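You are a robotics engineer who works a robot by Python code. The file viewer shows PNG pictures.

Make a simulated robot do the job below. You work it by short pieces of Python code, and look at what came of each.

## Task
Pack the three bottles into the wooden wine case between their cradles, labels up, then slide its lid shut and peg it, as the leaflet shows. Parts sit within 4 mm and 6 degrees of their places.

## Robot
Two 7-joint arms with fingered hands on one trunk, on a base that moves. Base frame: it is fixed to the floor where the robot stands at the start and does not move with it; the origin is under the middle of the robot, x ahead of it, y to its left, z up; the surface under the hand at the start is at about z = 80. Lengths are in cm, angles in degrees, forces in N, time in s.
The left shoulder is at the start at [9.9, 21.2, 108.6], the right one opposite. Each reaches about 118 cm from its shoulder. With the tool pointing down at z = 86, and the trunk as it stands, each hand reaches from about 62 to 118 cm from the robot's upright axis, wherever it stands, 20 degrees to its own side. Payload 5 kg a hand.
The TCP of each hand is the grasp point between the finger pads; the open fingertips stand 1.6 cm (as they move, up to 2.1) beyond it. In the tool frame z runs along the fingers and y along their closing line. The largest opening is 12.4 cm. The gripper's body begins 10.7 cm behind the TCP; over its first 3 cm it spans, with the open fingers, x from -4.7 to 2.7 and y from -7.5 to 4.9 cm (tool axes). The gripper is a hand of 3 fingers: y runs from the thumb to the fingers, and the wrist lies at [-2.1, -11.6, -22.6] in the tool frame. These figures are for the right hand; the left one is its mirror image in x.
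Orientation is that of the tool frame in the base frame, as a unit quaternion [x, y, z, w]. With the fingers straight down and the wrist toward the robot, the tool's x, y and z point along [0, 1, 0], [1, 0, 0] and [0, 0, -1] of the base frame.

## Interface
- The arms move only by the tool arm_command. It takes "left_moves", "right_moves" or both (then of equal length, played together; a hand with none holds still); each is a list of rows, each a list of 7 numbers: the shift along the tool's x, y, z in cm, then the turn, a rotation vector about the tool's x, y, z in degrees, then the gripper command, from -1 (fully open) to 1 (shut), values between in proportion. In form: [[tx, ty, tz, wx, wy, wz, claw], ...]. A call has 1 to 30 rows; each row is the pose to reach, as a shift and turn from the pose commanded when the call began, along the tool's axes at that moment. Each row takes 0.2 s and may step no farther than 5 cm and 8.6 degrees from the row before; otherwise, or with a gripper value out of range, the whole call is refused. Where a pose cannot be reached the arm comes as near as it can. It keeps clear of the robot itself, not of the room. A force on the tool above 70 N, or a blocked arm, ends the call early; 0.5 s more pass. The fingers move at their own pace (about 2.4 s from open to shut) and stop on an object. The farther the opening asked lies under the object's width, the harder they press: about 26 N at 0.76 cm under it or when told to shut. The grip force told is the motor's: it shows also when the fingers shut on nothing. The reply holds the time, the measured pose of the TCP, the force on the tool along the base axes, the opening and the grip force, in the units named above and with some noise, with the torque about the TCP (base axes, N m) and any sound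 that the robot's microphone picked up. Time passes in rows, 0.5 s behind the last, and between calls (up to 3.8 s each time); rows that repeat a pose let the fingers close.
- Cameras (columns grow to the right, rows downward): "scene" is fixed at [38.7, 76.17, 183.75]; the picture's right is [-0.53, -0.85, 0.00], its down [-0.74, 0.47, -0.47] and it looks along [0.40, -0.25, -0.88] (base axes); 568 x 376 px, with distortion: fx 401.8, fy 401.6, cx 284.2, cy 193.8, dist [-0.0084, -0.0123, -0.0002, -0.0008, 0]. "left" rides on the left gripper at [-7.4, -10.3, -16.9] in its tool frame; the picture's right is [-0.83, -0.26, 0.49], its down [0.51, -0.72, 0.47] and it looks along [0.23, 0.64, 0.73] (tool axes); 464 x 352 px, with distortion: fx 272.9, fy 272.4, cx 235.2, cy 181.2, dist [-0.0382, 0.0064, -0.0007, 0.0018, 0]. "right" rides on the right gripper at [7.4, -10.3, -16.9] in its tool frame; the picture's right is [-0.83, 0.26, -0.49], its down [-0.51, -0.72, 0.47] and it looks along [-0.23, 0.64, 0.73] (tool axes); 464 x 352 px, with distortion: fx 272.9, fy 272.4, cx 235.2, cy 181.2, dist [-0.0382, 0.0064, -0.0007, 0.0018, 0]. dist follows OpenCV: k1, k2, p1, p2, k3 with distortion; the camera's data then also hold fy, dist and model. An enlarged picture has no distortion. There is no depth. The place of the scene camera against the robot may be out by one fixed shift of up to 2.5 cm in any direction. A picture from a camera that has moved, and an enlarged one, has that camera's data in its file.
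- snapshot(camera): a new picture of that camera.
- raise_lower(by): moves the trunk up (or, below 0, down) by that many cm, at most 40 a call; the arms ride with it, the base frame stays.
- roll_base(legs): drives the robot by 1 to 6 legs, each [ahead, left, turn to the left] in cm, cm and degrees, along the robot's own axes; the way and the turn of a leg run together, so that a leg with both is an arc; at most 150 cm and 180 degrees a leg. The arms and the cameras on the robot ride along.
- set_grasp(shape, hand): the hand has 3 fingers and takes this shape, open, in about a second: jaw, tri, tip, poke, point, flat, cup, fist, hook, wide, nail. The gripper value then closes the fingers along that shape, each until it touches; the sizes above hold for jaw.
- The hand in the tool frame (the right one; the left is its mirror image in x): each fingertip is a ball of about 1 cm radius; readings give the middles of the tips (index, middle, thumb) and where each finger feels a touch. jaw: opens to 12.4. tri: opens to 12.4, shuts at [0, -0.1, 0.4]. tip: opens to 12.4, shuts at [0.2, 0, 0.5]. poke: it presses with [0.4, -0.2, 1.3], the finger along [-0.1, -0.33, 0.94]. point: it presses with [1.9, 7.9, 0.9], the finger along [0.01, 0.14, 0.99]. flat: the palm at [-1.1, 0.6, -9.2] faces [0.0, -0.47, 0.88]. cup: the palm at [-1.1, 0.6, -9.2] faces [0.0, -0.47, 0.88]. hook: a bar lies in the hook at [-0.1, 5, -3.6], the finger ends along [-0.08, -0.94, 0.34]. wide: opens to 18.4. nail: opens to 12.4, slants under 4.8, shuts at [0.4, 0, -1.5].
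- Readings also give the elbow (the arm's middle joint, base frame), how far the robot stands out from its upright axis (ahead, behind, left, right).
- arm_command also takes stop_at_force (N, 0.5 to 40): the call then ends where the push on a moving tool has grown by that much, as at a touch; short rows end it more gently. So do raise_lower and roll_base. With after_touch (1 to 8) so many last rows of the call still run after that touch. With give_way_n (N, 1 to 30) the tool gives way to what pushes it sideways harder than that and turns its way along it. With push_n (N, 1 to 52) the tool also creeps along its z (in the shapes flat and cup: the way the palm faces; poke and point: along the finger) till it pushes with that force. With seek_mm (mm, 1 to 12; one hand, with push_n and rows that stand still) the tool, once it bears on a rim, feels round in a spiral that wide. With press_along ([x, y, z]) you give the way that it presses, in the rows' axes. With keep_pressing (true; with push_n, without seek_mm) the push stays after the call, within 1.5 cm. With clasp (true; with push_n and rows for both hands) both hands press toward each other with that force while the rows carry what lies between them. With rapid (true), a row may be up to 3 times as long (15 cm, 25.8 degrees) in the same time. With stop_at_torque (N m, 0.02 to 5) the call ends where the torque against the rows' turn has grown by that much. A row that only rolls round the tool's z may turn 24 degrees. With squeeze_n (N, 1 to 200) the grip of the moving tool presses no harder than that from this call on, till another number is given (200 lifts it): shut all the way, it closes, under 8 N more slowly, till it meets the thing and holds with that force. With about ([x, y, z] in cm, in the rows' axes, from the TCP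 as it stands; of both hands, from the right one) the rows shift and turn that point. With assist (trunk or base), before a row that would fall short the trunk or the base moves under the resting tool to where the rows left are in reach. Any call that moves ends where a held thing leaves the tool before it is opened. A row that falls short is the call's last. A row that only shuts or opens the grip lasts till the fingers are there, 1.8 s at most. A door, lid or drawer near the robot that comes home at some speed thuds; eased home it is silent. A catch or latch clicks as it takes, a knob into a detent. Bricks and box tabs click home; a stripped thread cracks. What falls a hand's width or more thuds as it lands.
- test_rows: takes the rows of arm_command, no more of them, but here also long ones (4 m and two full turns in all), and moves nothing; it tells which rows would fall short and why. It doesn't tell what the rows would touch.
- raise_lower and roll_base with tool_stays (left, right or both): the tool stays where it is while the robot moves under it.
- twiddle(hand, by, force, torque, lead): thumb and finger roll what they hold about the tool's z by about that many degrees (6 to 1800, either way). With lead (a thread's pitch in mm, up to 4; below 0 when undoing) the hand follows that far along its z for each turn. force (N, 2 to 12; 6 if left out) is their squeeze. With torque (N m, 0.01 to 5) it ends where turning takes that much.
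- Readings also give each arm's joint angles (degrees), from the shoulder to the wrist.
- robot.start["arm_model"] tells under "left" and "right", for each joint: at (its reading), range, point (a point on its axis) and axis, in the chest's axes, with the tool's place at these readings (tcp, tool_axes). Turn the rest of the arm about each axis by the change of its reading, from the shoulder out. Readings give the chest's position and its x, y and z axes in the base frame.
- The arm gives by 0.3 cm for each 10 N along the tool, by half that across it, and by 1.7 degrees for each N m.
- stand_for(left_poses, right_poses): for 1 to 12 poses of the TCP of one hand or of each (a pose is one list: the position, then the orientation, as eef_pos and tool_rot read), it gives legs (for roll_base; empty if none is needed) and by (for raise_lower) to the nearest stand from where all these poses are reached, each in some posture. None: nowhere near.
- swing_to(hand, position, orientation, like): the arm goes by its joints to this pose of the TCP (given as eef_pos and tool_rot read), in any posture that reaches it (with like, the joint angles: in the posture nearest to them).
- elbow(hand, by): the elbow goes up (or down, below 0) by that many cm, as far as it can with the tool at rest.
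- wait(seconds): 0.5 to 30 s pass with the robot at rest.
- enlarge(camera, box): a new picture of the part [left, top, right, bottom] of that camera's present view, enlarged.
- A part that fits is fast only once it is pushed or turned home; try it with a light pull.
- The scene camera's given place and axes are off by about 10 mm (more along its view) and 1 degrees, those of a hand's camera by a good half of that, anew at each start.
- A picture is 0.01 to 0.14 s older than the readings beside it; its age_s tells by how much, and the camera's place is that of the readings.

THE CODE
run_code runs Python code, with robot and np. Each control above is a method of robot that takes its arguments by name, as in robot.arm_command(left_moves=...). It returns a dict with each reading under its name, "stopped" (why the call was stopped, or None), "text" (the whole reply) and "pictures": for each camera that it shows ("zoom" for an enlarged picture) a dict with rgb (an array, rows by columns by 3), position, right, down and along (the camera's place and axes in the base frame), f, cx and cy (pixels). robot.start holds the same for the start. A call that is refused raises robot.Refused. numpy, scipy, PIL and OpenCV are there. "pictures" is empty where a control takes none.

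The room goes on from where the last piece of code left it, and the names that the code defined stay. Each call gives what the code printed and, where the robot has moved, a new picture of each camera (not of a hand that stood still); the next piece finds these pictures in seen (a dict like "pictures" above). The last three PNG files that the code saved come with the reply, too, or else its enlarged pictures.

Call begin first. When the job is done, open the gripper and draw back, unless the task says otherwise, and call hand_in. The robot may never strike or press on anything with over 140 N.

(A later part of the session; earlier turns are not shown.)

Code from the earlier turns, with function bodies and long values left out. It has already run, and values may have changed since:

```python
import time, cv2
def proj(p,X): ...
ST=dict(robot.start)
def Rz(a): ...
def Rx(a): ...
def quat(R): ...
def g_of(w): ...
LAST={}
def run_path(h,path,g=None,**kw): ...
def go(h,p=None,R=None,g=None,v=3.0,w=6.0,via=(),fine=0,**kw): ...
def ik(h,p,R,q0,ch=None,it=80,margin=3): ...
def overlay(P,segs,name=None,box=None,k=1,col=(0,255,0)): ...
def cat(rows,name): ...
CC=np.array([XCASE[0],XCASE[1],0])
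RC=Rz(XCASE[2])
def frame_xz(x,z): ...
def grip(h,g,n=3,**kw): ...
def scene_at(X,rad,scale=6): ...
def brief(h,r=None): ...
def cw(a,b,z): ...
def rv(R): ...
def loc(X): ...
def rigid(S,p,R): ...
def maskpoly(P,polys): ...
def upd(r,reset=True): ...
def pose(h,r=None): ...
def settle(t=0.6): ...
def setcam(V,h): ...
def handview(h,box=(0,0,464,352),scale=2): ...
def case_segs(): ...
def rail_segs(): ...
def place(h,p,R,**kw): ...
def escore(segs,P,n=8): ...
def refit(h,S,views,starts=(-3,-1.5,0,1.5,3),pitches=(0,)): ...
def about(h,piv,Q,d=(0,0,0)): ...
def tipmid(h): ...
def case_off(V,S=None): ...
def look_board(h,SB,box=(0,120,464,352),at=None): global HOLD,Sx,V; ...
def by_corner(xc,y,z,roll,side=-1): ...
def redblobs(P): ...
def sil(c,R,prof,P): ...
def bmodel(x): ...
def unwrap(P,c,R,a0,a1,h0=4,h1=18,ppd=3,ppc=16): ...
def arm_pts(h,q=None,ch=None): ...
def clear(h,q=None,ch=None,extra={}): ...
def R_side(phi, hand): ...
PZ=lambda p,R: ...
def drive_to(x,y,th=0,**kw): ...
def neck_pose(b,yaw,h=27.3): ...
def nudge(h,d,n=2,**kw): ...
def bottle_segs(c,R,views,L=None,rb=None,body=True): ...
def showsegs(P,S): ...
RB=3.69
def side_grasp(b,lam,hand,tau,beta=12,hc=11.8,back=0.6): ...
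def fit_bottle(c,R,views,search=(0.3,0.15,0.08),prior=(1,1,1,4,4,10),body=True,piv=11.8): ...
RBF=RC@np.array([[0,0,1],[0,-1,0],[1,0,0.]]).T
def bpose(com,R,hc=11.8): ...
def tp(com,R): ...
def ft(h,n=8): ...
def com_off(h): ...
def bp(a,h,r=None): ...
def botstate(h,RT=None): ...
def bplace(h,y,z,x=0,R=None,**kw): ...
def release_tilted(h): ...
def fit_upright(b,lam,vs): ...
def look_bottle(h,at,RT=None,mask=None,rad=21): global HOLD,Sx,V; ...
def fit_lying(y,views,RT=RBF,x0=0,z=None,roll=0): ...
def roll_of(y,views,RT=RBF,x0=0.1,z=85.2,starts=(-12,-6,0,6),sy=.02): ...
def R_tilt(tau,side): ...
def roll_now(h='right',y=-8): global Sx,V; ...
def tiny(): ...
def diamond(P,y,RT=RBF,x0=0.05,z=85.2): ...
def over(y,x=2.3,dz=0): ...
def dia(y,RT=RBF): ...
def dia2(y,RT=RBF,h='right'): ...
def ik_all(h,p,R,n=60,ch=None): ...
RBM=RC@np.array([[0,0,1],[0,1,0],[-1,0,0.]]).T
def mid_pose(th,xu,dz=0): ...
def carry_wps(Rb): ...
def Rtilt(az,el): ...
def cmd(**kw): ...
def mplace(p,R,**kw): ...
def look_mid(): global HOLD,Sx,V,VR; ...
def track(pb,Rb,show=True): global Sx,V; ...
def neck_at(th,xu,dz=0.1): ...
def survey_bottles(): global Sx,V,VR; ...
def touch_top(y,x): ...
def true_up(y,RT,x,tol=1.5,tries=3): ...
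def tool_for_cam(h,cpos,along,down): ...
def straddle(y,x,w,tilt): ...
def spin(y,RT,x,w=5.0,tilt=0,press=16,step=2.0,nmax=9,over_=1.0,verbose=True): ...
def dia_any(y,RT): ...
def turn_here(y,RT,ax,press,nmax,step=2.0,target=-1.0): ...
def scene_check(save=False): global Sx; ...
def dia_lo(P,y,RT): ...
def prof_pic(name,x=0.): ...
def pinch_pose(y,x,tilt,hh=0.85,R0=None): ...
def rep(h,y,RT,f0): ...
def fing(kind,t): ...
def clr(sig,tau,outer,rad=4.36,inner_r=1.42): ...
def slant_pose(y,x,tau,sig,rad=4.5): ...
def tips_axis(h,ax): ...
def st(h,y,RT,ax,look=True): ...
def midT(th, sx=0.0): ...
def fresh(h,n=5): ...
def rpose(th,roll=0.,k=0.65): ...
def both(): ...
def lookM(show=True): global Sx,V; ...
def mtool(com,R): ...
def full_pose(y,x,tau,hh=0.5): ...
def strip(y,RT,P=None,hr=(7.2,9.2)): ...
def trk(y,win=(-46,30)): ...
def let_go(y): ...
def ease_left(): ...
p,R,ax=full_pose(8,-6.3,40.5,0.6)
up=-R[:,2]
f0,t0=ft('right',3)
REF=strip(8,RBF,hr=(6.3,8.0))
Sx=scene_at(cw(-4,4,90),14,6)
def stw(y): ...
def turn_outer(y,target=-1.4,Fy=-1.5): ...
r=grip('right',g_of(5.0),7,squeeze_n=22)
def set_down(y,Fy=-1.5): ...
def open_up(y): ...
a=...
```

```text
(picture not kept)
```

```python
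def draw_out(w=7.6):
    p,R=pose('right'); up=-R[:,2]
    r=grip('right',g_of(w),3)
    r=go('right',p+up*7+[0,0,0.3],R,v=0.8,stop_at_force=4); assert not r['stopped']
    r=go('right',p+up*8+[0,0,9],R,v=2); assert not r['stopped']; return R
R=draw_out()
r=go('right',cw(-6.3,-1,115),R,v=3); assert not r['stopped']; print(dia(8),dia(-8))
p,R,ax=full_pose(-8,-6.3,43); up=-R[:,2]
pH=cw(-6.3,2,115); q,ok=ik('right',pH,R,[125,24,-95,108,86,-90,-6]); print(ok,q.round(0),clear('right',q))
r=upd(robot.swing_to(hand='right',position=list(map(float,pH)),orientation=list(map(float,quat(R))),like=list(map(float,q)))); assert not r['stopped']; print(brief('right')); print(brief('left'))
fresh('right',2)
r=go('right',p+up*7,R,g=g_of(7.4),via=[(p+up*7+[0,0,7],R)],v=2.5,w=6); print(brief('right'),clear('right')); assert not r['stopped']
f0,t0=ft('right',3); fresh('right',2)
r=go('right',p,R,v=0.5,stop_at_force=3); print(brief('right'),clear('right')); fresh('right',3); print(tips_axis('right',ax),dia(8))
REF=strip(-8,RBF,hr=(6.3,8.0)); cat([[REF]],'a.png')
```

```text
(np.float64(-2.08), np.float64(0.02), 7704) (np.float64(-6.4), np.float64(-0.18), 7597)
True [ 137.   18.  -84.   99.  106. -104.   -8.] {}
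right p=[ 74.77  37.3  115.1 ] z=[ 0.01 -0.68 -0.73] y=[-0.01  0.73 -0.68] F=[0.2, -0.6, -0.3] T=[-0.03, -0.02, -0.02] open=7.48 gf=0.0 q=[137.4, 17.6, -84.2, 98.3, 106.6, -104.1, -8.2] touch=None stop=None
left p=[102.19  66.85  84.89] z=[ 0.01  0.04 -1.  ] y=[ 0.   -1.   -0.04] F=[0.7, -0.9, 0.7] T=[-0.02, 0.03, 0.01] open=8.18 gf=0.0 q=[100.5, 40.3, -62.0, 56.6, 103.2, -85.1, -78.7] touch=[None, [1.56, 4.19, 0.53], None] stop=None
right p=[74.65 32.91 90.97] z=[ 0.   -0.68 -0.73] y=[-0.    0.73 -0.68] F=[-0.2, 0.0, 0.4] T=[-0.01, -0.02, 0.0] open=7.34 gf=0.1 q=[123.9, 23.6, -97.2, 107.8, 90.0, -89.4, -6.4] touch=None stop=None {}
right p=[74.62 27.89 85.7 ] z=[ 0.01 -0.68 -0.73] y=[-0.01  0.73 -0.68] F=[0.1, 0.5, 0.3] T=[0.03, -0.01, -0.01] open=7.34 gf=0.0 q=[120.5, 29.1, -100.3, 110.4, 85.1, -86.2, -8.7] touch=[None, [-1.41, 0.5, -2.7], None] stop=None {'case': (8.3, 'wrist')}
[(129.7, 4.86), (-43.1, 4.75)] (np.float64(-2.67), np.float64(0.02), 7642)
at 1622 s; pictures: scene, right, a.png
```

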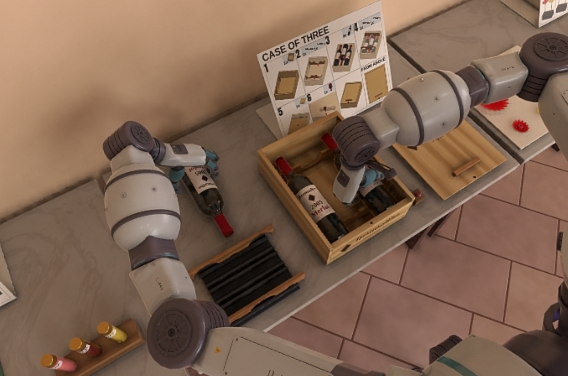

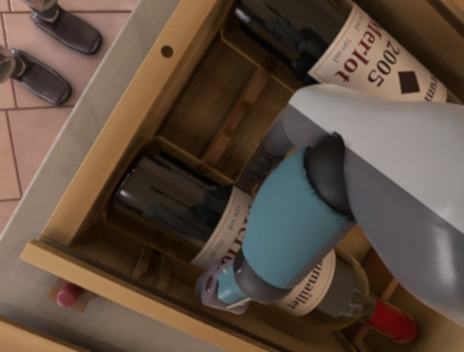

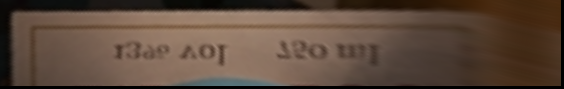

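```python
log=[]
def watch(y=8,n=4,dt=1.5,RT=RBF):
    for i in range(n):
        r=settle(dt); print(ST['time_s'],np.round(dia(y,RT),2),r.get('right_touch'))
watch()
r=nudge('right',-pose('right')[1][:,2]*0.45); watch(n=5)
tiny()
```

```text
1624.7 [  -3.1     0.02 7630.  ] [None, None, [0.52, -5.43, 1.67]]
1626.2 [  -3.11    0.02 7640.  ] [None, None, [0.43, -5.38, 1.51]]
1627.7 [  -3.09    0.02 7641.  ] [None, None, [0.58, -5.48, 1.61]]
1629.2 [  -3.11    0.02 7626.  ] [None, None, [0.73, -5.38, 1.42]]
1631.6 [  -3.1     0.02 7630.  ] None
1633.1 [  -3.09    0.02 7639.  ] None
1634.6 [  -3.1     0.02 7636.  ] None
1636.1 [  -3.1     0.02 7632.  ] None
1637.6 [  -3.1     0.02 7631.  ] None
at 1638 s; pictures: scene, right, a.png
```

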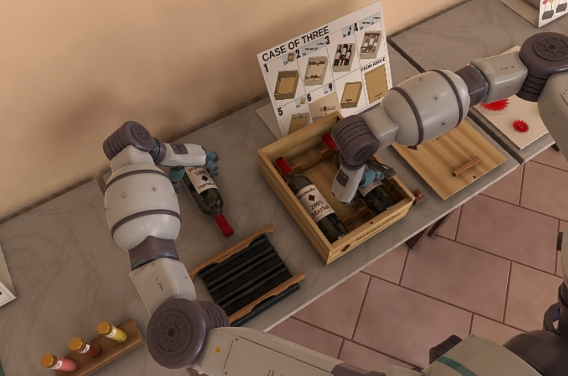

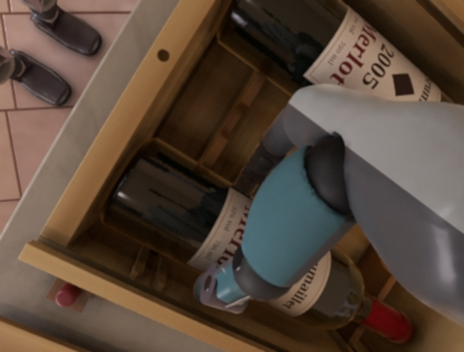

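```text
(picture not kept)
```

```python
p,R,ax=full_pose(-8,-6.3,46,0.6); fresh('right',3)
r=go('right',p,R,v=0.2,w=1.5,stop_at_force=3); fresh('right',3); print(tips_axis('right',ax),LAST['r'].get('right_touch'))
A0=-7.8; print(trk(-8),dia(8))
r=grip('right',g_of(7.0),3,squeeze_n=20); r=grip('right',g_of(5.0),7,squeeze_n=20); F,a=stw(-8); print(dia(8))
r=nudge('right',[0,0,0.3],n=3); F,a=stw(-8); print(dia(8))
if F[2]>-7.5: r=nudge('right',[0,0,0.1],n=1); F,a=stw(-8)
p,R=about('right',ax+[0,0,0.05],RC@Rx(0.8*(1.3-a))@RC.T); r=go('right',p,R,w=1.5); settle(0.5); F,a=stw(-8); print(dia(8))
tiny()
```

```text
[(127.1, 4.81), (-34.4, 4.92)] None
(-7.8, 0.0, 0.99) (np.float64(-3.1), np.float64(0.02), 7626)
F [0.4 0.5 0. ] T [-0.04, 0.02, -0.03] roll [-7.05  0.    0.97] [(126.0, 4.24), (-33.2, 4.18)] 20.6 [[3.49, 0.63], None, [-3.43, 0.71]]
(np.float64(-3.26), np.float64(0.02), 7602)
F [-0.   1.4 -5.5] T [0.06, 0.0, -0.03] roll [-4.8   0.    0.94] [(124.2, 4.05), (-32.3, 4.34)] 20.0 [[3.48, 0.64], None, [-3.34, 0.7]]
(np.float64(-3.22), np.float64(0.02), 7613)
F [ 0.   3.  -6.5] T [0.11, -0.01, 0.01] roll [-3.55  0.    0.91] [(124.0, 4.16), (-30.0, 4.3)] 20.5 [[3.55, 0.64], None, [-3.31, 0.73]]
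F [-0.2  1.2 -7.3] T [0.03, 0.02, 0.01] roll [0.45 0.   0.88] [(120.5, 4.21), (-34.7, 4.14)] 19.8 [[3.63, 0.61], None, [-3.16, 0.67]]
(np.float64(-3.23), np.float64(0.02), 7642)
at 1649 s; pictures: scene, right, a.png
```

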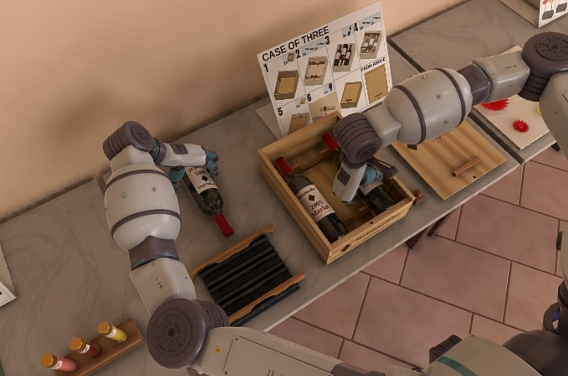

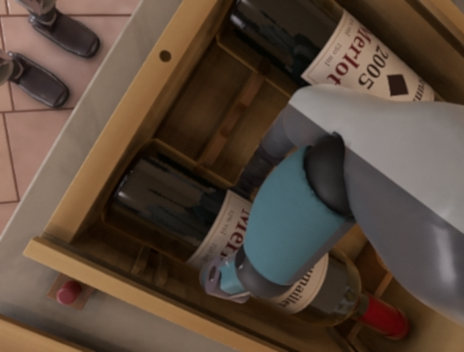

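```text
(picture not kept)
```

```python
p,R=about('right',ax+[0,0,0.05],RC@Rx(1.4)@RC.T); r=go('right',p,R,w=0.7); settle(0.5); F,a=stw(-8)
for i in range(5):
    if F[2]>-1.8: break
    r=nudge('right',[0,np.clip((F[1]-1.2)*0.01,-.03,.03),np.clip(F[2]*0.014,-.1,-.04)]); F,a=stw(-8)
print(dia(8))
if abs(a-1.7)<0.9:
    for w in(6.2,6.45,6.7,7.0): grip('right',g_of(w),3); F,a=stw(-8)
print(dia(8)); tiny()
```

```text
F [ 0.5  3.3 -4.3] T [0.02, 0.02, 0.0] roll [1.7  0.   0.87] [(119.2, 4.23), (-36.2, 4.23)] 19.7 [[3.55, 0.61], None, [-3.18, 0.66]]
F [ 2.1  2.5 -1.3] T [-0.04, -0.01, -0.03] roll [1.7  0.   0.87] [(119.7, 4.23), (-36.9, 4.2)] 19.8 [[3.46, 0.55], None, [-3.19, 0.72]]
(np.float64(-3.25), np.float64(0.01), 7642)
F [1.  2.  0.3] T [0.01, 0.01, 0.01] roll [ 1.45 -0.02  0.88] [(119.6, 4.26), (-37.3, 4.27)] 7.1 [[3.63, 0.55], None, [-3.15, 0.64]]
F [0.8 0.7 0.2] T [0.01, 0.01, -0.02] roll [ 1.45 -0.02  0.89] [(120.0, 4.25), (-37.0, 4.42)] 0.1 [[3.64, 0.65], None, [-3.2, 0.79]]
F [0.4 0.5 0.4] T [-0.01, -0.02, -0.01] roll [ 0.95 -0.02  0.89] [(120.0, 4.24), (-37.1, 4.36)] 4.6 [[3.6, 0.78], None, [-3.17, 0.66]]
F [0.2 0.4 0.4] T [-0.01, 0.04, 0.02] roll [-2.55 -0.02  0.97] [(119.5, 4.4), (-38.5, 4.85)] 0.1 [[3.69, 0.6], None, None]
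(np.float64(-5.0), np.float64(0.01), 7649)
at 1656 s; pictures: scene, right, a.png
```

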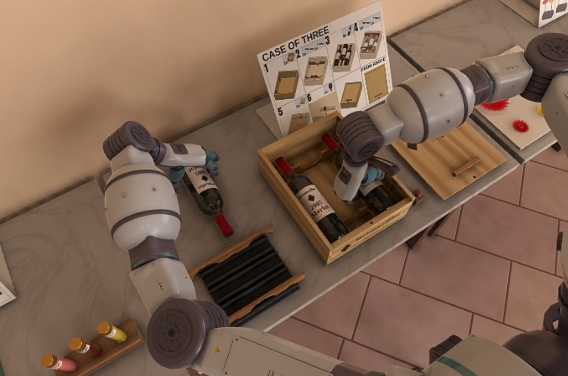

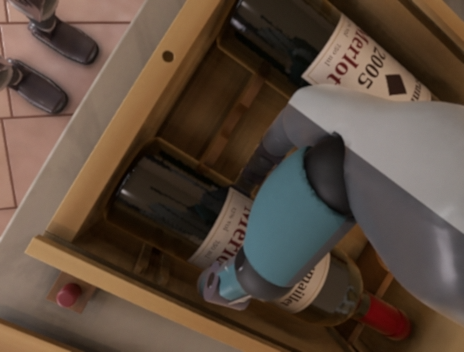

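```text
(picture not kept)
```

```python
Sold=Sx; Snew=scene_at(cw(-4,4,90),14,6)
print(Sold['rgb'].shape,Snew['rgb'].shape)
def patch_shift(X,rad=22,P0=Sold,P1=Snew):
    u,v=proj(P0,X)[0].astype(int); T=P0['rgb'][v-rad:v+rad,u-rad:u+rad].astype(np.float32); S=P1['rgb'][v-rad-14:v+rad+14,u-rad-14:u+rad+14].astype(np.float32)
    T=cv2.resize(T,None,fx=4,fy=4,interpolation=cv2.INTER_CUBIC); S=cv2.resize(S,None,fx=4,fy=4,interpolation=cv2.INTER_CUBIC)
    m=cv2.matchTemplate(S,T,cv2.TM_CCOEFF_NORMED); _,mx,_,(a,b)=cv2.minMaxLoc(m); d=np.array([a,b])/4-14
    J=np.c_[proj(P0,X+RC[:,0])[0]-proj(P0,X)[0],proj(P0,X+RC[:,1])[0]-proj(P0,X)[0]]; return np.linalg.solve(J,d).round(3),round(mx,2)
for n,X in dict(near_cradle=cw(-10.4,1.5,85.3),near_cradle2=cw(-10.4,3.6,85.3),far_cradle=cw(10.4,4,85.5),hole=cw(-16.3,0,90),neck=cw(13,8,86),diamond=cw(-2,8.4,88.9)).items():
    try: print(n,patch_shift(X))
    except Exception as e: print(n,e)
cat([[Sold['rgb'],Snew['rgb']]],'a.png')
```

```text
(642, 648, 3) (642, 648, 3)
near_cradle (array([0.82, 0.16]), 0.79)
near_cradle2 (array([-0., -0.]), 0.94)
far_cradle (array([-0., -0.]), 0.97)
hole (array([-0., -0.]), 1.0)
neck (array([-0.01, -0.01]), 0.97)
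diamond (array([ 0.01, -0.19]), 0.99)
at 1656 s; pictures: a.png
```

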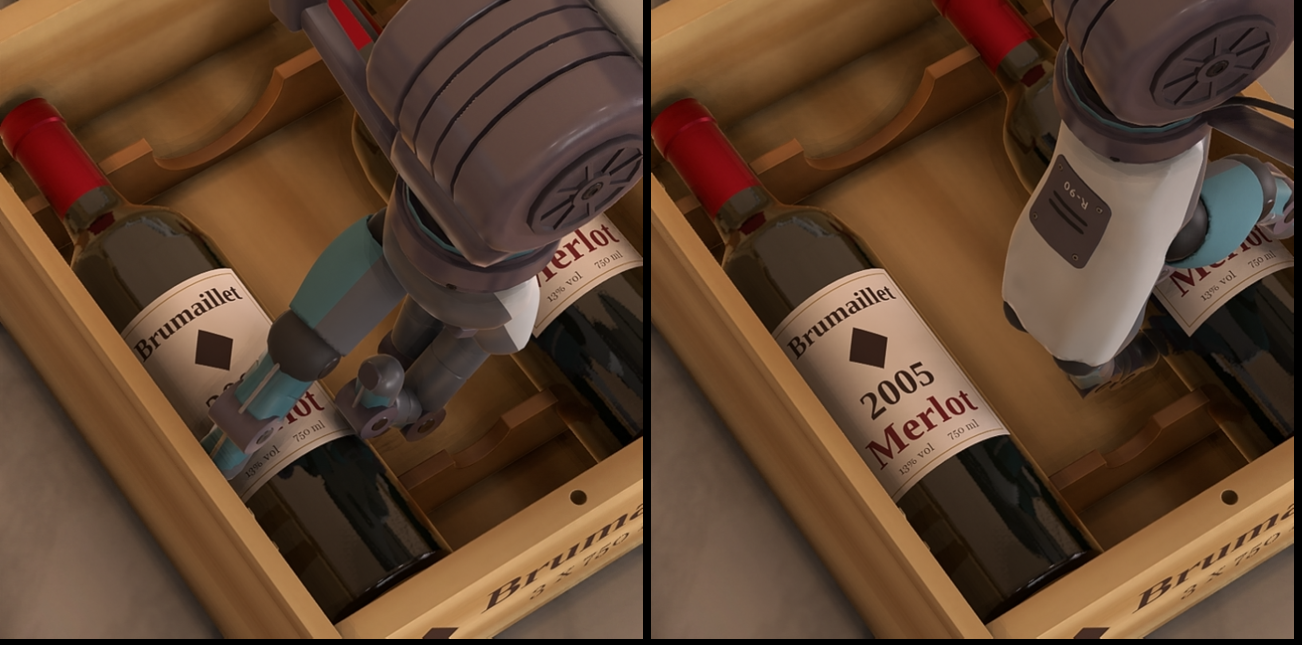

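```python
r=grip('right',g_of(5.0),7,squeeze_n=20); F,a=stw(-8); print(dia(8))
r=nudge('right',[0,0.1,0.22],n=3); F,a=stw(-8)
for i in range(4):
    if F[1]<-1.0: break
    r=nudge('right',[0,0.06,np.clip((F[2]+7)*0.012,-.05,.06)]); F,a=stw(-8)
for i in range(3):
    if abs(a+1.7)<0.4: break
    p,R=about('right',ax+[0,0,0.05],RC@Rx(np.clip(0.85*(-1.7-a),-2.5,2.5))@RC.T); r=go('right',p+[0,np.clip((F[1]+1.8)*0.012,-.03,.03),0],R,w=0.8); settle(0.5); F,a=stw(-8)
print(dia(8)); tiny()
```

```text
F [ 0.3  0.5 -0. ] T [0.02, 0.01, -0.03] roll [-0.3  -0.04  0.9 ] [(120.2, 4.02), (-36.8, 4.12)] 20.2 [[3.59, 0.63], None, [-3.23, 0.7]]
(np.float64(-6.42), np.float64(0.0), 7676)
F [-0.6 -0.8 -3.6] T [-0.01, 0.0, 0.0] roll [-0.3   0.02  0.9 ] [(117.9, 4.16), (-34.9, 4.18)] 20.2 [[3.6, 0.67], None, [-3.18, 0.75]]
F [ 0.4 -1.7 -4.5] T [-0.03, -0.01, -0.03] roll [-0.55  0.02  0.9 ] [(117.2, 4.23), (-33.8, 4.19)] 19.8 [[3.75, 0.66], None, [-3.07, 0.66]]
F [ 0.3 -1.4 -2.9] T [0.03, -0.04, -0.01] roll [-1.3   0.02  0.9 ] [(117.9, 4.24), (-33.1, 4.18)] 20.0 [[3.61, 0.62], None, [-3.08, 0.7]]
F [ 1.2 -0.9 -3.6] T [0.04, 0.03, 0.03] roll [-1.55  0.02  0.9 ] [(118.3, 4.32), (-32.1, 4.16)] 20.1 [[3.57, 0.58], None, [-3.12, 0.71]]
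(np.float64(-7.78), np.float64(-0.0), 7678)
at 1665 s; pictures: scene, right, a.png
```

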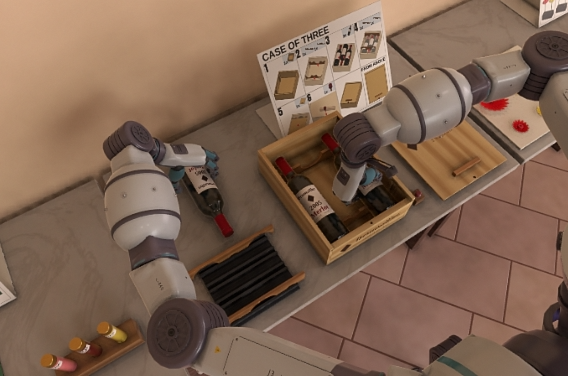

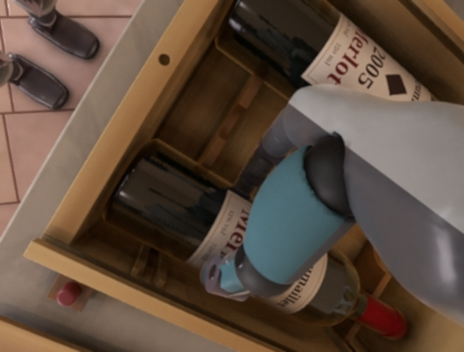

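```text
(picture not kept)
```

```python
for i in range(4):
    if F[2]>-1.5: break
    r=nudge('right',[0,np.clip((F[1]+1.5)*0.015,-.03,.03),np.clip(F[2]*0.014,-.1,-.04)]); F,a=stw(-8)
for w in(6.3,6.7,7.1,7.5): grip('right',g_of(w),4); F,a=stw(-8)
for i in range(3): settle(1.5); F,a=stw(-8)
tiny()
```

```text
F [-0.1 -0.2 -2.9] T [0.05, 0.03, 0.04] roll [-1.3   0.04  0.89] [(119.3, 4.31), (-32.0, 4.11)] 19.8 [[3.58, 0.54], None, [-3.15, 0.67]]
F [ 0.2  0.6 -2.5] T [0.04, 0.05, 0.04] roll [-1.3   0.04  0.89] [(119.3, 4.34), (-31.9, 4.08)] 20.4 [[3.63, 0.59], None, [-3.11, 0.72]]
F [ 0.4 -1.4 -0.1] T [-0.01, 0.02, 0.02] roll [-1.8   0.02  0.89] [(117.0, 4.38), (-31.2, 4.07)] 20.5 [[3.56, 0.54], None, [-3.1, 0.65]]
F [0.3 0.  0.4] T [-0.01, 0.02, 0.01] roll [-1.55  0.02  0.9 ] [(118.6, 4.54), (-32.2, 4.3)] 0.1 [[3.63, 0.75], None, [-3.14, 0.74]]
F [0.1 0.6 0.3] T [0.02, -0.01, -0.01] roll [2.45 0.04 0.88] [(118.0, 4.41), (-33.0, 4.74)] 0.1 [[3.59, 0.7], None, None]
F [ 0.   0.3 -0.1] T [0.0, -0.02, -0.01] roll [-1.8   0.04  0.95] [(118.5, 4.51), (-33.3, 4.85)] 0.0 []
F [0.3 0.1 0. ] T [0.01, 0.01, 0.02] roll [-1.8   0.04  0.95] [(119.4, 4.71), (-33.9, 5.02)] 0.0 []
F [ 0.   0.2 -0.2] T [-0.01, -0.03, 0.0] roll [-1.8   0.04  0.95] [(119.4, 4.71), (-33.9, 5.02)] 0.0 []
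F [0.4 0.4 0.1] T [-0.01, 0.01, -0.01] roll [-1.8   0.04  0.95] [(119.4, 4.71), (-33.9, 5.02)] 0.1 []
F [ 0.3  0.2 -0.1] T [0.0, 0.0, -0.02] roll [-1.8   0.04  0.95] [(119.4, 4.71), (-33.9, 5.02)] 0.0 []
at 1681 s; pictures: scene, right, a.png
```

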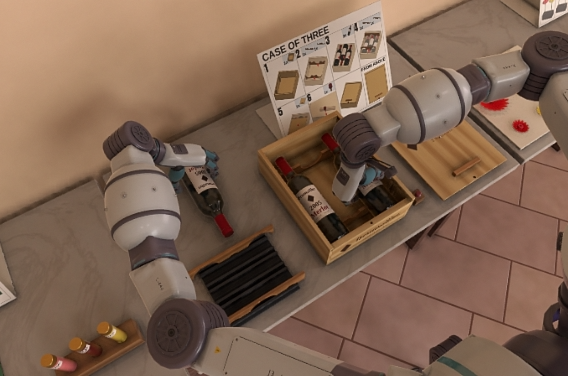

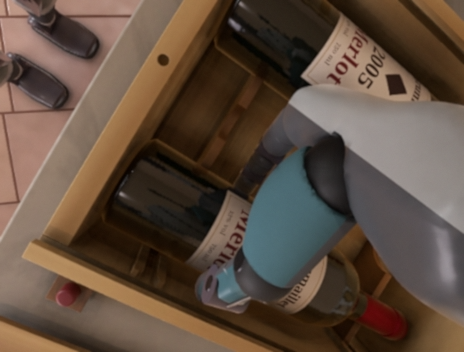

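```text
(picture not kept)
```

```python
p,R=pose('right'); up=-R[:,2]
r=go('right',p+up*7+[0,0,-0.1],R,v=0.8,stop_at_force=4); assert not r['stopped']
r=go('right',cw(-6.3,2,115),R,via=[(p+up*8+[0,0,9],R)],v=3); assert not r['stopped']
p,R,ax=full_pose(8,-6.3,41.5,0.6); up=-R[:,2]
pH=cw(-6.3,-1,115); q,ok=ik('right',pH,R,[144,37,-92,114,-66,90,-13])
r=upd(robot.swing_to(hand='right',position=list(map(float,pH)),orientation=list(map(float,quat(R))),like=list(map(float,q)))); assert not r['stopped']
print(dia(8),dia(-8),trk(-8)); fresh('right',2)
r=go('right',p+up*5,R,g=g_of(7.3),via=[(p+up*7+[0,0,7],R),(p+up*7,R)],v=2.5,w=6); print(brief('right'),clear('right')); assert not r['stopped']
f0,t0=ft('right',3); fresh('right',3)
r=go('right',p,R,v=0.5,stop_at_force=3); print(brief('right')); fresh('right',3); print(tips_axis('right',ax),dia(8),trk(-8)); tiny()
```

```text
(np.float64(-8.04), np.float64(-0.0), 7753) (np.float64(-1.64), np.float64(-0.15), 7604) (-1.7999999999999998, 0.04, 0.94)
right p=[74.79 39.18 89.45] z=[-0.    0.66 -0.75] y=[ 0.01 -0.75 -0.66] F=[0.6, 0.1, -0.5] T=[0.0, -0.01, 0.0] open=7.3 gf=0.0 q=[125.8, 32.4, -101.2, 118.0, -90.2, 76.1, -5.1] touch=None stop=None {}
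right p=[74.52 42.44 86.  ] z=[-0.    0.66 -0.75] y=[ 0.01 -0.75 -0.66] F=[0.9, 0.3, 0.3] T=[0.01, 0.0, 0.01] open=7.31 gf=0.1 q=[122.9, 28.3, -102.2, 115.9, -93.4, 74.7, -2.7] touch=None stop=None
[(-122.4, 4.75), (38.1, 4.76)] (np.float64(-8.0), np.float64(-0.01), 7660) (-1.7999999999999998, 0.04, 0.83)
at 1708 s; pictures: scene, right, a.png
```

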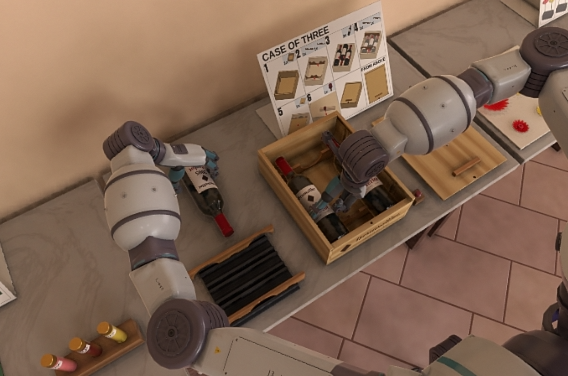

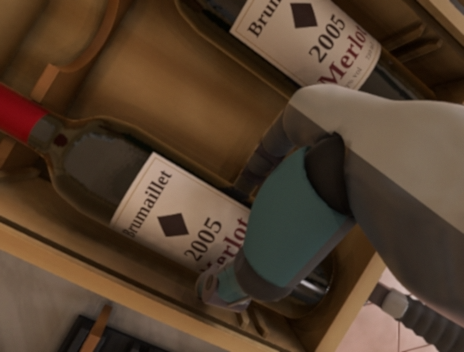

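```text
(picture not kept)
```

```python
def s2():
    F,a=stw(8); print('     right:',np.round(trk(-8),2)); return F,a
r=grip('right',g_of(6.9),3,squeeze_n=20); r=grip('right',g_of(5.0),7,squeeze_n=20); F,a=s2()
r=nudge('right',[0,0.03,0.28],n=3); F,a=s2()
if F[2]>-5: r=nudge('right',[0,0,0.08],n=1); F,a=s2()
p,R=about('right',ax+[0,0,0.05],RC@Rx(0.85*(-1.0-a))@RC.T); r=go('right',p,R,w=1.2); settle(0.5); F,a=s2()
for i in range(4):
    if abs(a+1.0)<0.35 and -3<F[1]<-0.7: break
    p,R=about('right',ax+[0,0,0.05],RC@Rx(np.clip(0.85*(-1.0-a),-2.5,2.5))@RC.T); r=go('right',p+[0,np.clip((F[1]+1.8)*0.015,-.04,.04),np.clip((F[2]+6)*0.01,-.04,.04)],R,w=0.8); settle(0.5); F,a=s2()
tiny()
```

```text
F [ 0.7  0.2 -0.1] T [0.02, 0.01, 0.03] roll [  -7.99   -0.02 7669.  ] [(-123.1, 4.43), (36.5, 4.3)] 20.0 [[3.58, 0.52], None, [-3.47, 0.51]]
     right: [-3.05  0.04  0.79]
F [ 1.4 -0.2 -6.2] T [0.0, 0.0, 0.03] roll [  -8.78   -0.09 7696.  ] [(-119.9, 4.38), (34.0, 4.37)] 19.7 [[3.69, 0.57], None, [-3.41, 0.61]]
     right: [-3.3   0.04  0.75]
F [-0.7 -2.9  0. ] T [-0.17, 0.01, -0.02] roll [  -3.12   -0.07 7609.  ] [(-126.9, 4.33), (27.3, 4.29)] 19.9 [[3.69, 0.61], None, [-3.44, 0.6]]
     right: [11.7  -0.34  0.62]
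F [-0.4 -1.3 -1. ] T [-0.11, 0.0, -0.01] roll [  -1.51   -0.04 7587.  ] [(-127.5, 4.36), (25.9, 4.3)] 20.4 [[3.7, 0.58], None, [-3.3, 0.58]]
     right: [10.7  -0.34  0.6 ]
F [-0.2 -1.1 -1.6] T [-0.07, -0.01, -0.04] roll [  -1.39   -0.03 7580.  ] [(-127.8, 4.34), (25.2, 4.32)] 20.3 [[3.81, 0.6], None, [-3.2, 0.61]]
     right: [10.45 -0.34  0.62]
F [-0.8 -1.8 -1.6] T [-0.09, 0.0, 0.01] roll [  -1.42   -0.01 7578.  ] [(-127.7, 4.33), (24.6, 4.23)] 20.0 [[3.82, 0.66], None, [-3.35, 0.61]]
     right: [10.2  -0.34  0.6 ]
F [-0.  -1.  -8.7] T [-0.09, -0.02, 0.01] roll [  -2.39   -0.02 7586.  ] [(-126.5, 4.25), (22.4, 4.3)] 19.9 [[3.78, 0.56], None, [-3.2, 0.55]]
     right: [10.45 -0.34  0.61]
at 1722 s; pictures: scene, right, a.png
```

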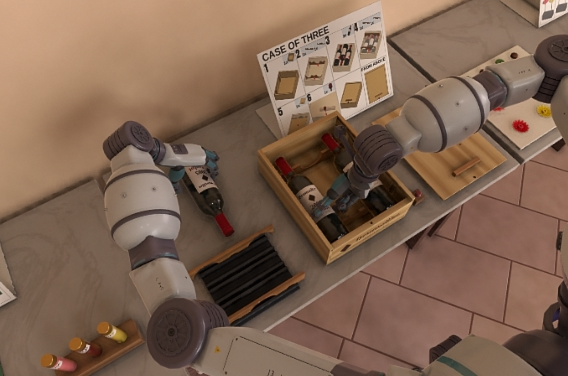

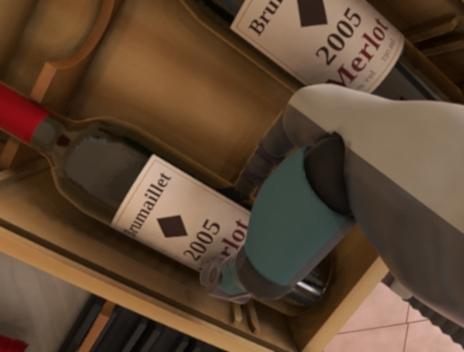

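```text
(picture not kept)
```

```python
p,R=about('right',ax+[0,0,0.05],RC@Rx(1.1)@RC.T); r=go('right',p,R,w=0.6); settle(0.5); F,a=stw(8)
for i in range(5):
    if F[2]>-1.5: break
    r=nudge('right',[0,np.clip((F[1]+1.2)*0.015,-.03,.03),np.clip(F[2]*0.014,-.1,-.04)]); F,a=stw(8)
for w in(6.3,6.7,7.1,7.5): grip('right',g_of(w),4); F,a=stw(8)
p,R=pose('right'); up=-R[:,2]
r=go('right',p+up*7+[0,0,0.5],R,v=0.8,stop_at_force=4); assert not r['stopped']
r=go('right',cw(-6.3,-6,115),R,via=[(p+up*8+[0,0,9],R)],v=3); assert not r['stopped']
print(dia(8),dia(-8),trk(-8)); tiny()
```

```text
F [ 0.5 -1.3 -6.6] T [-0.09, 0.01, -0.02] roll [  -1.39   -0.01 7583.  ] [(-127.3, 4.28), (21.1, 4.29)] 20.1 [[3.75, 0.59], None, [-3.21, 0.61]]
F [ 0.8 -2.3 -4.9] T [-0.08, 0.01, 0.0] roll [  -1.5    -0.03 7574.  ] [(-128.1, 4.32), (21.4, 4.23)] 20.1 [[3.83, 0.65], None, [-3.22, 0.58]]
F [ 1.4 -1.8 -4.4] T [-0.07, -0.03, -0.02] roll [  -1.6    -0.04 7570.  ] [(-128.3, 4.34), (21.5, 4.19)] 19.7 [[3.82, 0.61], None, [-3.21, 0.57]]
F [ 0.6 -1.4 -2.2] T [-0.05, 0.0, -0.04] roll [  -1.54   -0.04 7557.  ] [(-127.9, 4.36), (22.8, 4.2)] 20.1 [[3.81, 0.66], None, [-3.23, 0.64]]
F [ 0.2 -1.1 -0.8] T [0.01, 0.02, -0.01] roll [  -1.62   -0.04 7553.  ] [(-129.2, 4.33), (23.0, 4.18)] 20.5 [[3.7, 0.56], None, [-3.28, 0.6]]
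F [ 0.2 -1.2  0.8] T [0.0, -0.01, 0.01] roll [  -2.47   -0.04 7545.  ] [(-129.2, 4.41), (24.3, 4.39)] 5.2 [[3.81, 0.53], None, [-3.31, 0.61]]
F [ 0.4 -1.   1.2] T [0.02, 0.04, 0.01] roll [  -3.03   -0.04 7579.  ] [(-130.6, 4.48), (24.4, 4.57)] 11.3 [[3.67, 0.7], None, [-3.28, 0.62]]
F [ 0.4 -0.5  0.3] T [0.0, 0.0, 0.0] roll [  -3.56   -0.04 7561.  ] [(-131.2, 4.59), (24.8, 4.62)] 0.1 []
F [ 0.4 -0.4 -0.4] T [-0.03, -0.05, -0.03] roll [  -3.63   -0.04 7559.  ] [(-131.3, 4.59), (26.7, 5.04)] 0.1 []
(np.float64(-3.76), np.float64(-0.03), 7648) (np.float64(-8.97), np.float64(-0.17), 7568) (-9.3, 0.02, 0.84)
at 1744 s; pictures: scene, right, a.png
```

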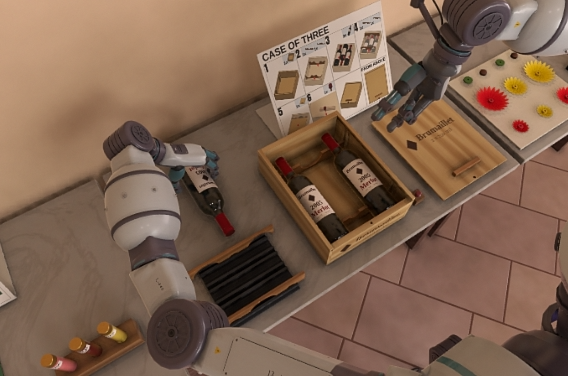

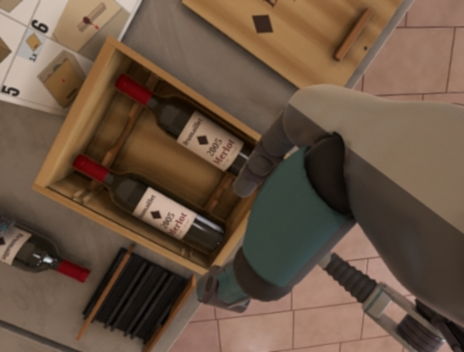

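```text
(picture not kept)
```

```python
fresh('right',3)
V=handview('right',(20,60,280,290),3.5); V['mask']=False; maskpoly(V,[[(760,300),(910,200),(910,805),(620,805),(620,700)]])
dx=case_off(V,rigid(case_segs(),np.zeros(3),np.eye(3))); V['position']=V['position']-dx+[-.08,-.05,0]
print('cam',loc(V['position']))
Sx=scene_at(cw(0,0,88),18,6)
for y in(8,-8):
    print(y,'hand',diamond(V,y,RBF),'scene',diamond(Sx,y,RBF))
    # triangulate the diamond's middle
    pts=[]
    for P in(V,Sx):
        a,h,_=diamond(P,y,RBF); X=cw(0.05,y,85.2)+RBF@[RB*np.cos(np.radians(a)),RB*np.sin(np.radians(a)),12.92+h-14.97]; pts.append((P['position'],(X-P['position'])/np.linalg.norm(X-P['position'])))
    A=sum(np.eye(3)-np.outer(d,d) for o,d in pts); b=sum((np.eye(3)-np.outer(d,d))@o for o,d in pts); print('   diamond at',loc(np.linalg.solve(A,b)))
    pb_,Rb_=fit_bottle(cw(0.05,y,85.2)-RBF@[0,0,14.97],RBF@Rz(float(diamond(Sx,y,RBF)[0])),[V,Sx],search=(0.25,0.12,0.08)); print('   base',loc(pb_),'tip',loc(pb_+Rb_@[0,0,29.95]),'rot',rv(RBF.T@Rb_))
cat([[overlay(V,rigid(case_segs(),CC+[-.08,-.05,0],RC)+showsegs(V,bottle_segs(pb_,Rb_,[V])))]],'a.png')
```

```text
n 195 med 0.73 x [-0.15 -0.07 -0.  ]
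cam [  0.31 -12.54 134.71]
8 hand (np.float64(-4.0), np.float64(0.0), 7478) scene (np.float64(-3.68), np.float64(-0.04), 7648)
   diamond at [-2.02  8.25 88.88]
n 424 med 0.5 x [-0.01 -0.03 -0.05 -0.61 -0.78 -0.18]
   base [-14.96   8.16  85.34] tip [14.98  7.82 84.96] rot [-0.63 -0.76 -3.86]
-8 hand (np.float64(-8.98), np.float64(-0.12), 7254) scene (np.float64(-9.08), np.float64(-0.15), 7521)
   diamond at [-2.13 -7.43 88.81]
n 377 med 0.31 x [ 0.07 -0.05 -0.22 -0.83 -1.28  0.81]
   base [-15.14  -7.73  85.49] tip [14.8  -8.26 84.9 ] rot [-0.93 -1.21 -8.27]
at 1746 s; pictures: scene, a.png
```

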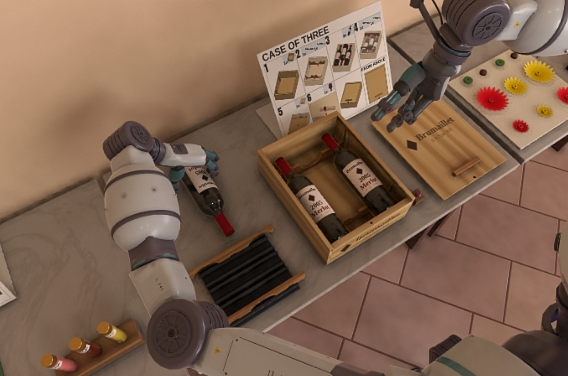

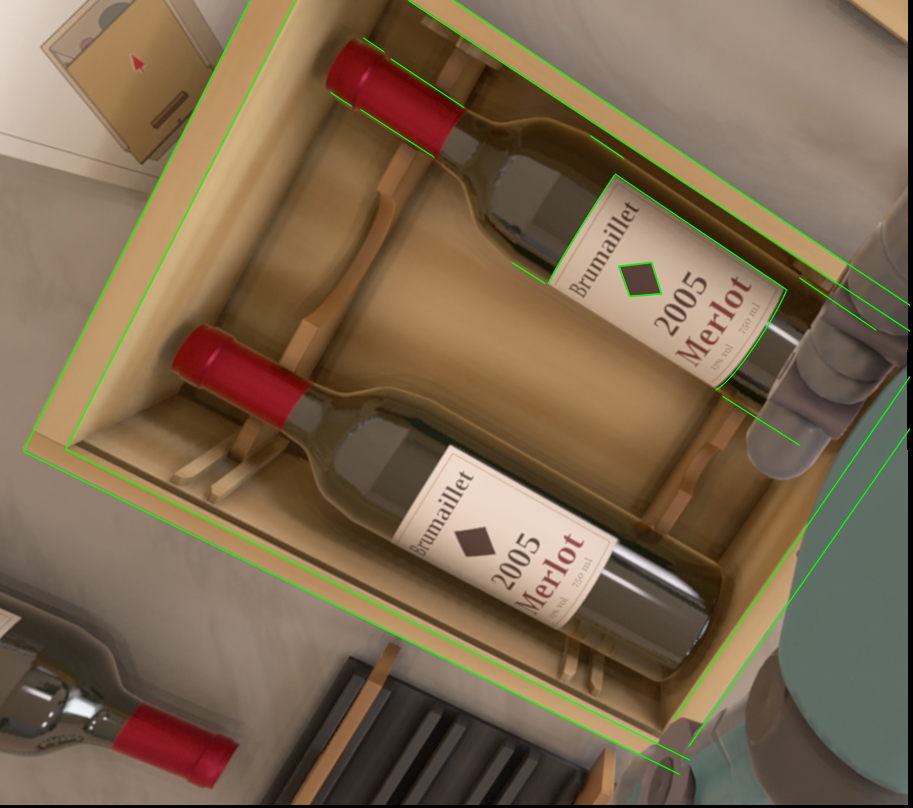

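```python
def table_bottle(p0,R0,show=False):
    global V,Sx
    V=handview('left',(150,40,464,352),2.5); maskpoly(V,[[(0,100),(150,150),(230,400),(230,520),(300,600),(300,730),(0,760)]])
    Sx=scene_at(p0+R0@[0,0,18],13,5); best=None
    p1,R1=fit_bottle(p0,R0,[V,Sx],search=(0.5,0.25,0.12))
    print('com',(p1+R1@[0,0,11.2]).round(2),'rot',rv(RBM.T@R1),LAST['r'].get('left_touch'))
    if show: cat([[overlay(P,showsegs(P,bottle_segs(p1,R1,[P]))) for P in(V,Sx)]],'a.png')
    return p1,R1
fresh('left',2)
r=nudge('left',[0,-0.35,0],n=3); settle(1.5); print(brief('left'))
pl=pose('left')[0]; Sx=scene_at(pl+[-6,0,0],10,6)
# roll from the diamond, assuming the axis lies between the fingers
def dia_at(P,c,RT,amax=45):
    a=np.arange(-amax,amax+.01,0.25); h=np.arange(11.3,14.35,0.02); A,H=np.meshgrid(np.radians(a),h)
    X=c+RB*(np.stack([np.cos(A),np.sin(A),0*A],-1)@RT.T)+H[...,None]*RT[:,2]
    uv=proj(P,X.reshape(-1,3)).reshape(*A.shape,2).astype(np.float32); return cv2.remap(P['rgb'],uv[...,0],uv[...,1],cv2.INTER_LINEAR)
c0=np.array([pl[0]+11.35,pl[1]-0.3,83.93])
pt_,Rt_=table_bottle(c0,RBM@Rz(-18),True)
```

```text
left p=[102.14  66.5   84.8 ] z=[ 0.01  0.04 -1.  ] y=[ 0.   -1.   -0.04] F=[0.05, 0.1, 0.22] T=[-0.02, 0.0, -0.01] open=8.16 gf=0.1 q=[100.6, 40.4, -61.9, 57.3, 103.1, -85.0, -78.1] touch=None stop=None
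n 193 med 0.3 x [ 0.05  0.04 -0.08  1.85 -2.24  6.84]
com [102.36  66.14  84.02] rot [  1.48  -2.5  -11.16] None
at 1749 s; pictures: scene, left, a.png
```

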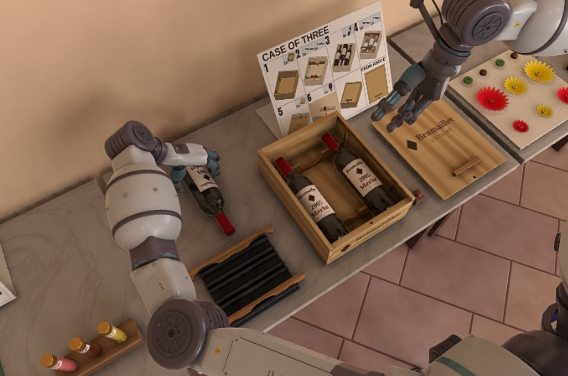

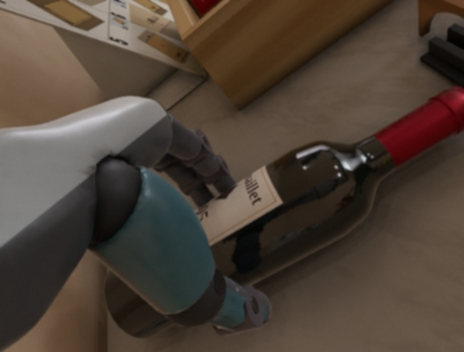

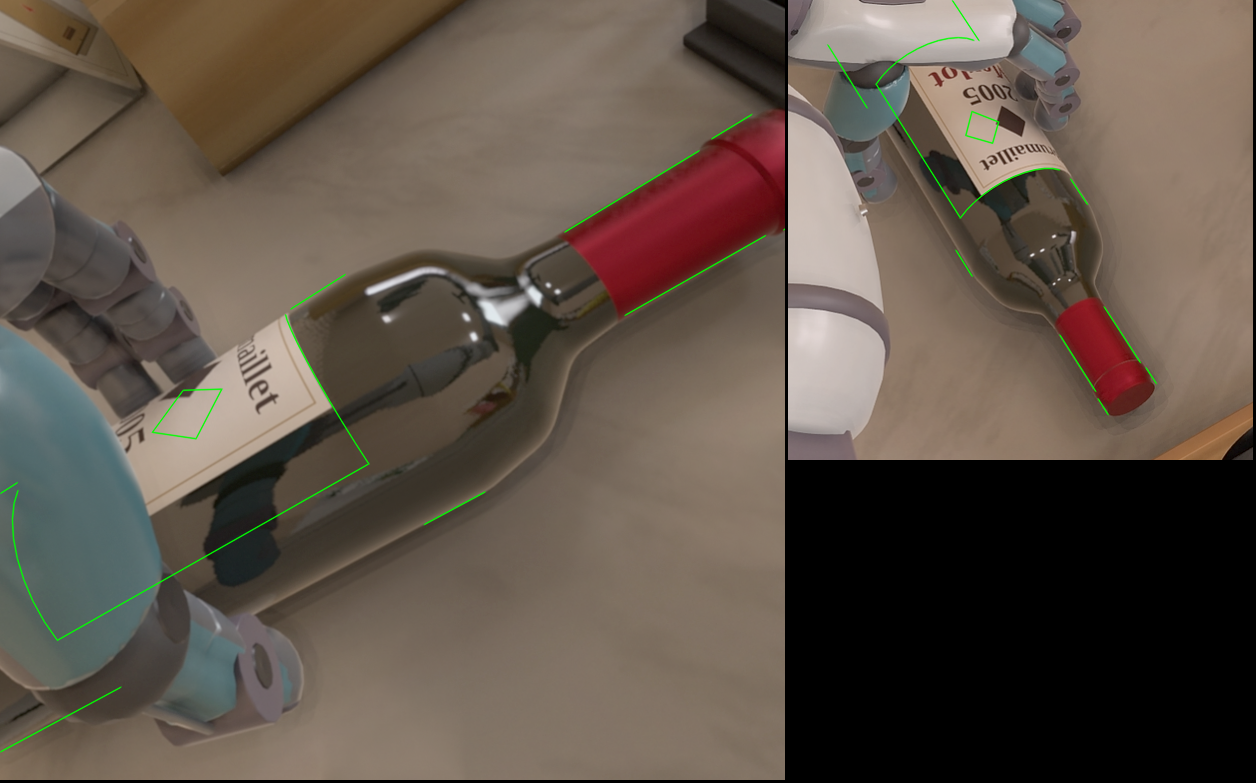

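```python
def roll_table(c,Rax):
    Sx=scene_at(c+Rax@[0,0,13],6,6); a=np.arange(-60,45.01,0.25); h=np.arange(11.8,14.2,0.02); A,H=np.meshgrid(np.radians(a),h)
    X=c+RB*(np.stack([np.cos(A),np.sin(A),0*A],-1)@Rax.T)+H[...,None]*Rax[:,2]
    uv=proj(Sx,X.reshape(-1,3)).reshape(*A.shape,2).astype(np.float32); g=cv2.remap(Sx['rgb'],uv[...,0],uv[...,1],cv2.INTER_LINEAR)[...,1].astype(float)
    m=(g<(np.percentile(g,5)+np.percentile(g,70))/2).astype(np.uint8); n,l,st_,ce=cv2.connectedComponentsWithStats(m)
    ks=[k for k in range(1,n) if 5000<st_[k,4]<9500 and st_[k,0]>0 and st_[k,0]+st_[k,2]<len(a)]
    return (a[0]+ce[ks[0],0]*.25) if ks else None
def level_axis(p1,R1):
    d=R1[:,2].copy(); d[2]=0; d/=np.linalg.norm(d); c=p1+R1@[0,0,15]; c[2]=83.92; return c-d*15,frame_xz((0,0,1),d)
def meas_table(guess):
    global pt_,Rt_
    c,Rax=level_axis(pt_,Rt_)
    pt_,Rt_=fit_q(c+guess[0],Rax@Rz(guess[1])); c,Rax=level_axis(pt_,Rt_); return c,Rax,roll_table(c,Rax)
import io,contextlib
def fit_q(p0,R0):
    with contextlib.redirect_stdout(io.StringIO()): return table_bottle(p0,R0)
c,Rax,a=meas_table((np.zeros(3),-36)); print('y',(c+Rax[:,2]*11.2)[1].round(2),'roll',a,'fit',rv(Rax.T@Rt_)[2].round(1))
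for i in range(9):
    r=nudge('left',[0,0.65 if i else 0.8,0],n=4); r=nudge('left',[0,-0.3,0],n=2); settle(1.5)
    yl=pose('left')[0][1]; c,Rax,a2=meas_table((np.array([0,yl-0.1-(c+Rax[:,2]*11.2)[1],0]),a+4)); a=a2 if a2 is not None else a+5
    print('hand y',yl.round(2),'y',(c+Rax[:,2]*11.2)[1].round(2),'roll',a2,'fit',rv(Rax.T@Rt_)[2].round(1),LAST['r'].get('left_touch'))
    if a>-5: break
tiny()
```

```text
y 66.0 roll -37.24716849071011 fit -38.3
hand y 67.03 y 66.55 roll -34.11355932203389 fit -34.3 None
hand y 67.1 y 66.46 roll -28.96707990750257 fit -29.6 [[-0.84, 4.22, 0.47], [1.47, 4.2, 0.41], None]
hand y 67.52 y 67.05 roll -28.600006525711304 fit -29.6 [[-0.83, 4.22, 0.59], [1.48, 4.22, 0.47], None]
hand y 67.86 y 67.15 roll -28.62274155538099 fit -22.6 [[-0.86, 4.22, 0.46], [1.47, 4.25, 0.48], None]
hand y 68.27 y 67.7 roll -30.367729161256815 fit -23.6 None
hand y 68.53 y 67.86 roll -28.802342938733126 fit -23.0 [[-0.78, 4.19, 0.52], [1.52, 4.2, 0.5], None]
hand y 69.02 y 68.55 roll -31.93352001006796 fit -26.9 None
hand y 69.32 y 68.66 roll -28.360886571056064 fit -29.2 [[-0.8, 4.2, 0.49], [1.43, 4.21, 0.5], None]
hand y 69.69 y 69.09 roll -29.85367882277671 fit -10.0 [[-0.81, 4.2, 0.52], [1.46, 4.16, 0.58], None]
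at 1786 s; pictures: scene, left, a.png
```

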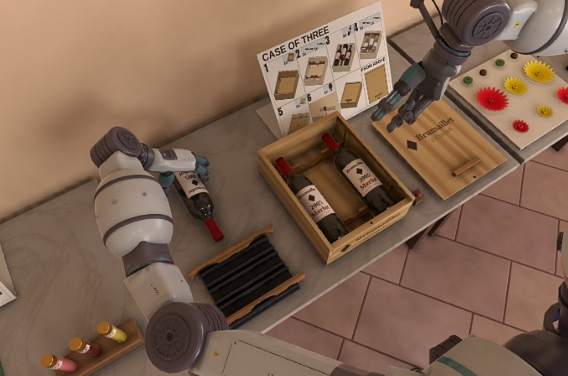

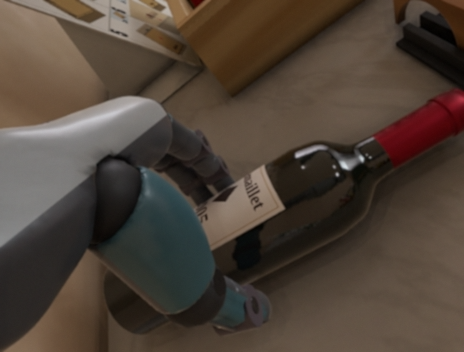

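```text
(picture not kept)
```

```python
for i in range(3):
    r=nudge('left',[0,-0.35,0],n=3); settle(2.0)
    yl=pose('left')[0][1]; c,Rax,a2=meas_table((np.array([0,-0.2,0]),a-3)); a=a2 if a2 is not None else a-3
    print('hand y',yl.round(2),'y',(c+Rax[:,2]*11.2)[1].round(2),'roll',a2,'fit',rv(Rax.T@Rt_)[2].round(1),LAST['r'].get('left_touch'))
    if not LAST['r'].get('left_touch'):
        settle(3); print('   later',roll_table(c,Rax),LAST['r'].get('left_touch')); break
cat([[overlay(P,showsegs(P,bottle_segs(pt_,Rt_,[P]))) for P in(V,Sx)]],'a.png')
```

```text
hand y 69.35 y 68.79 roll -31.715454545454545 fit -32.3 None
   later -31.815338697119127 [None, [1.47, 4.2, 0.39], None]
at 1792 s; pictures: scene, a.png
```

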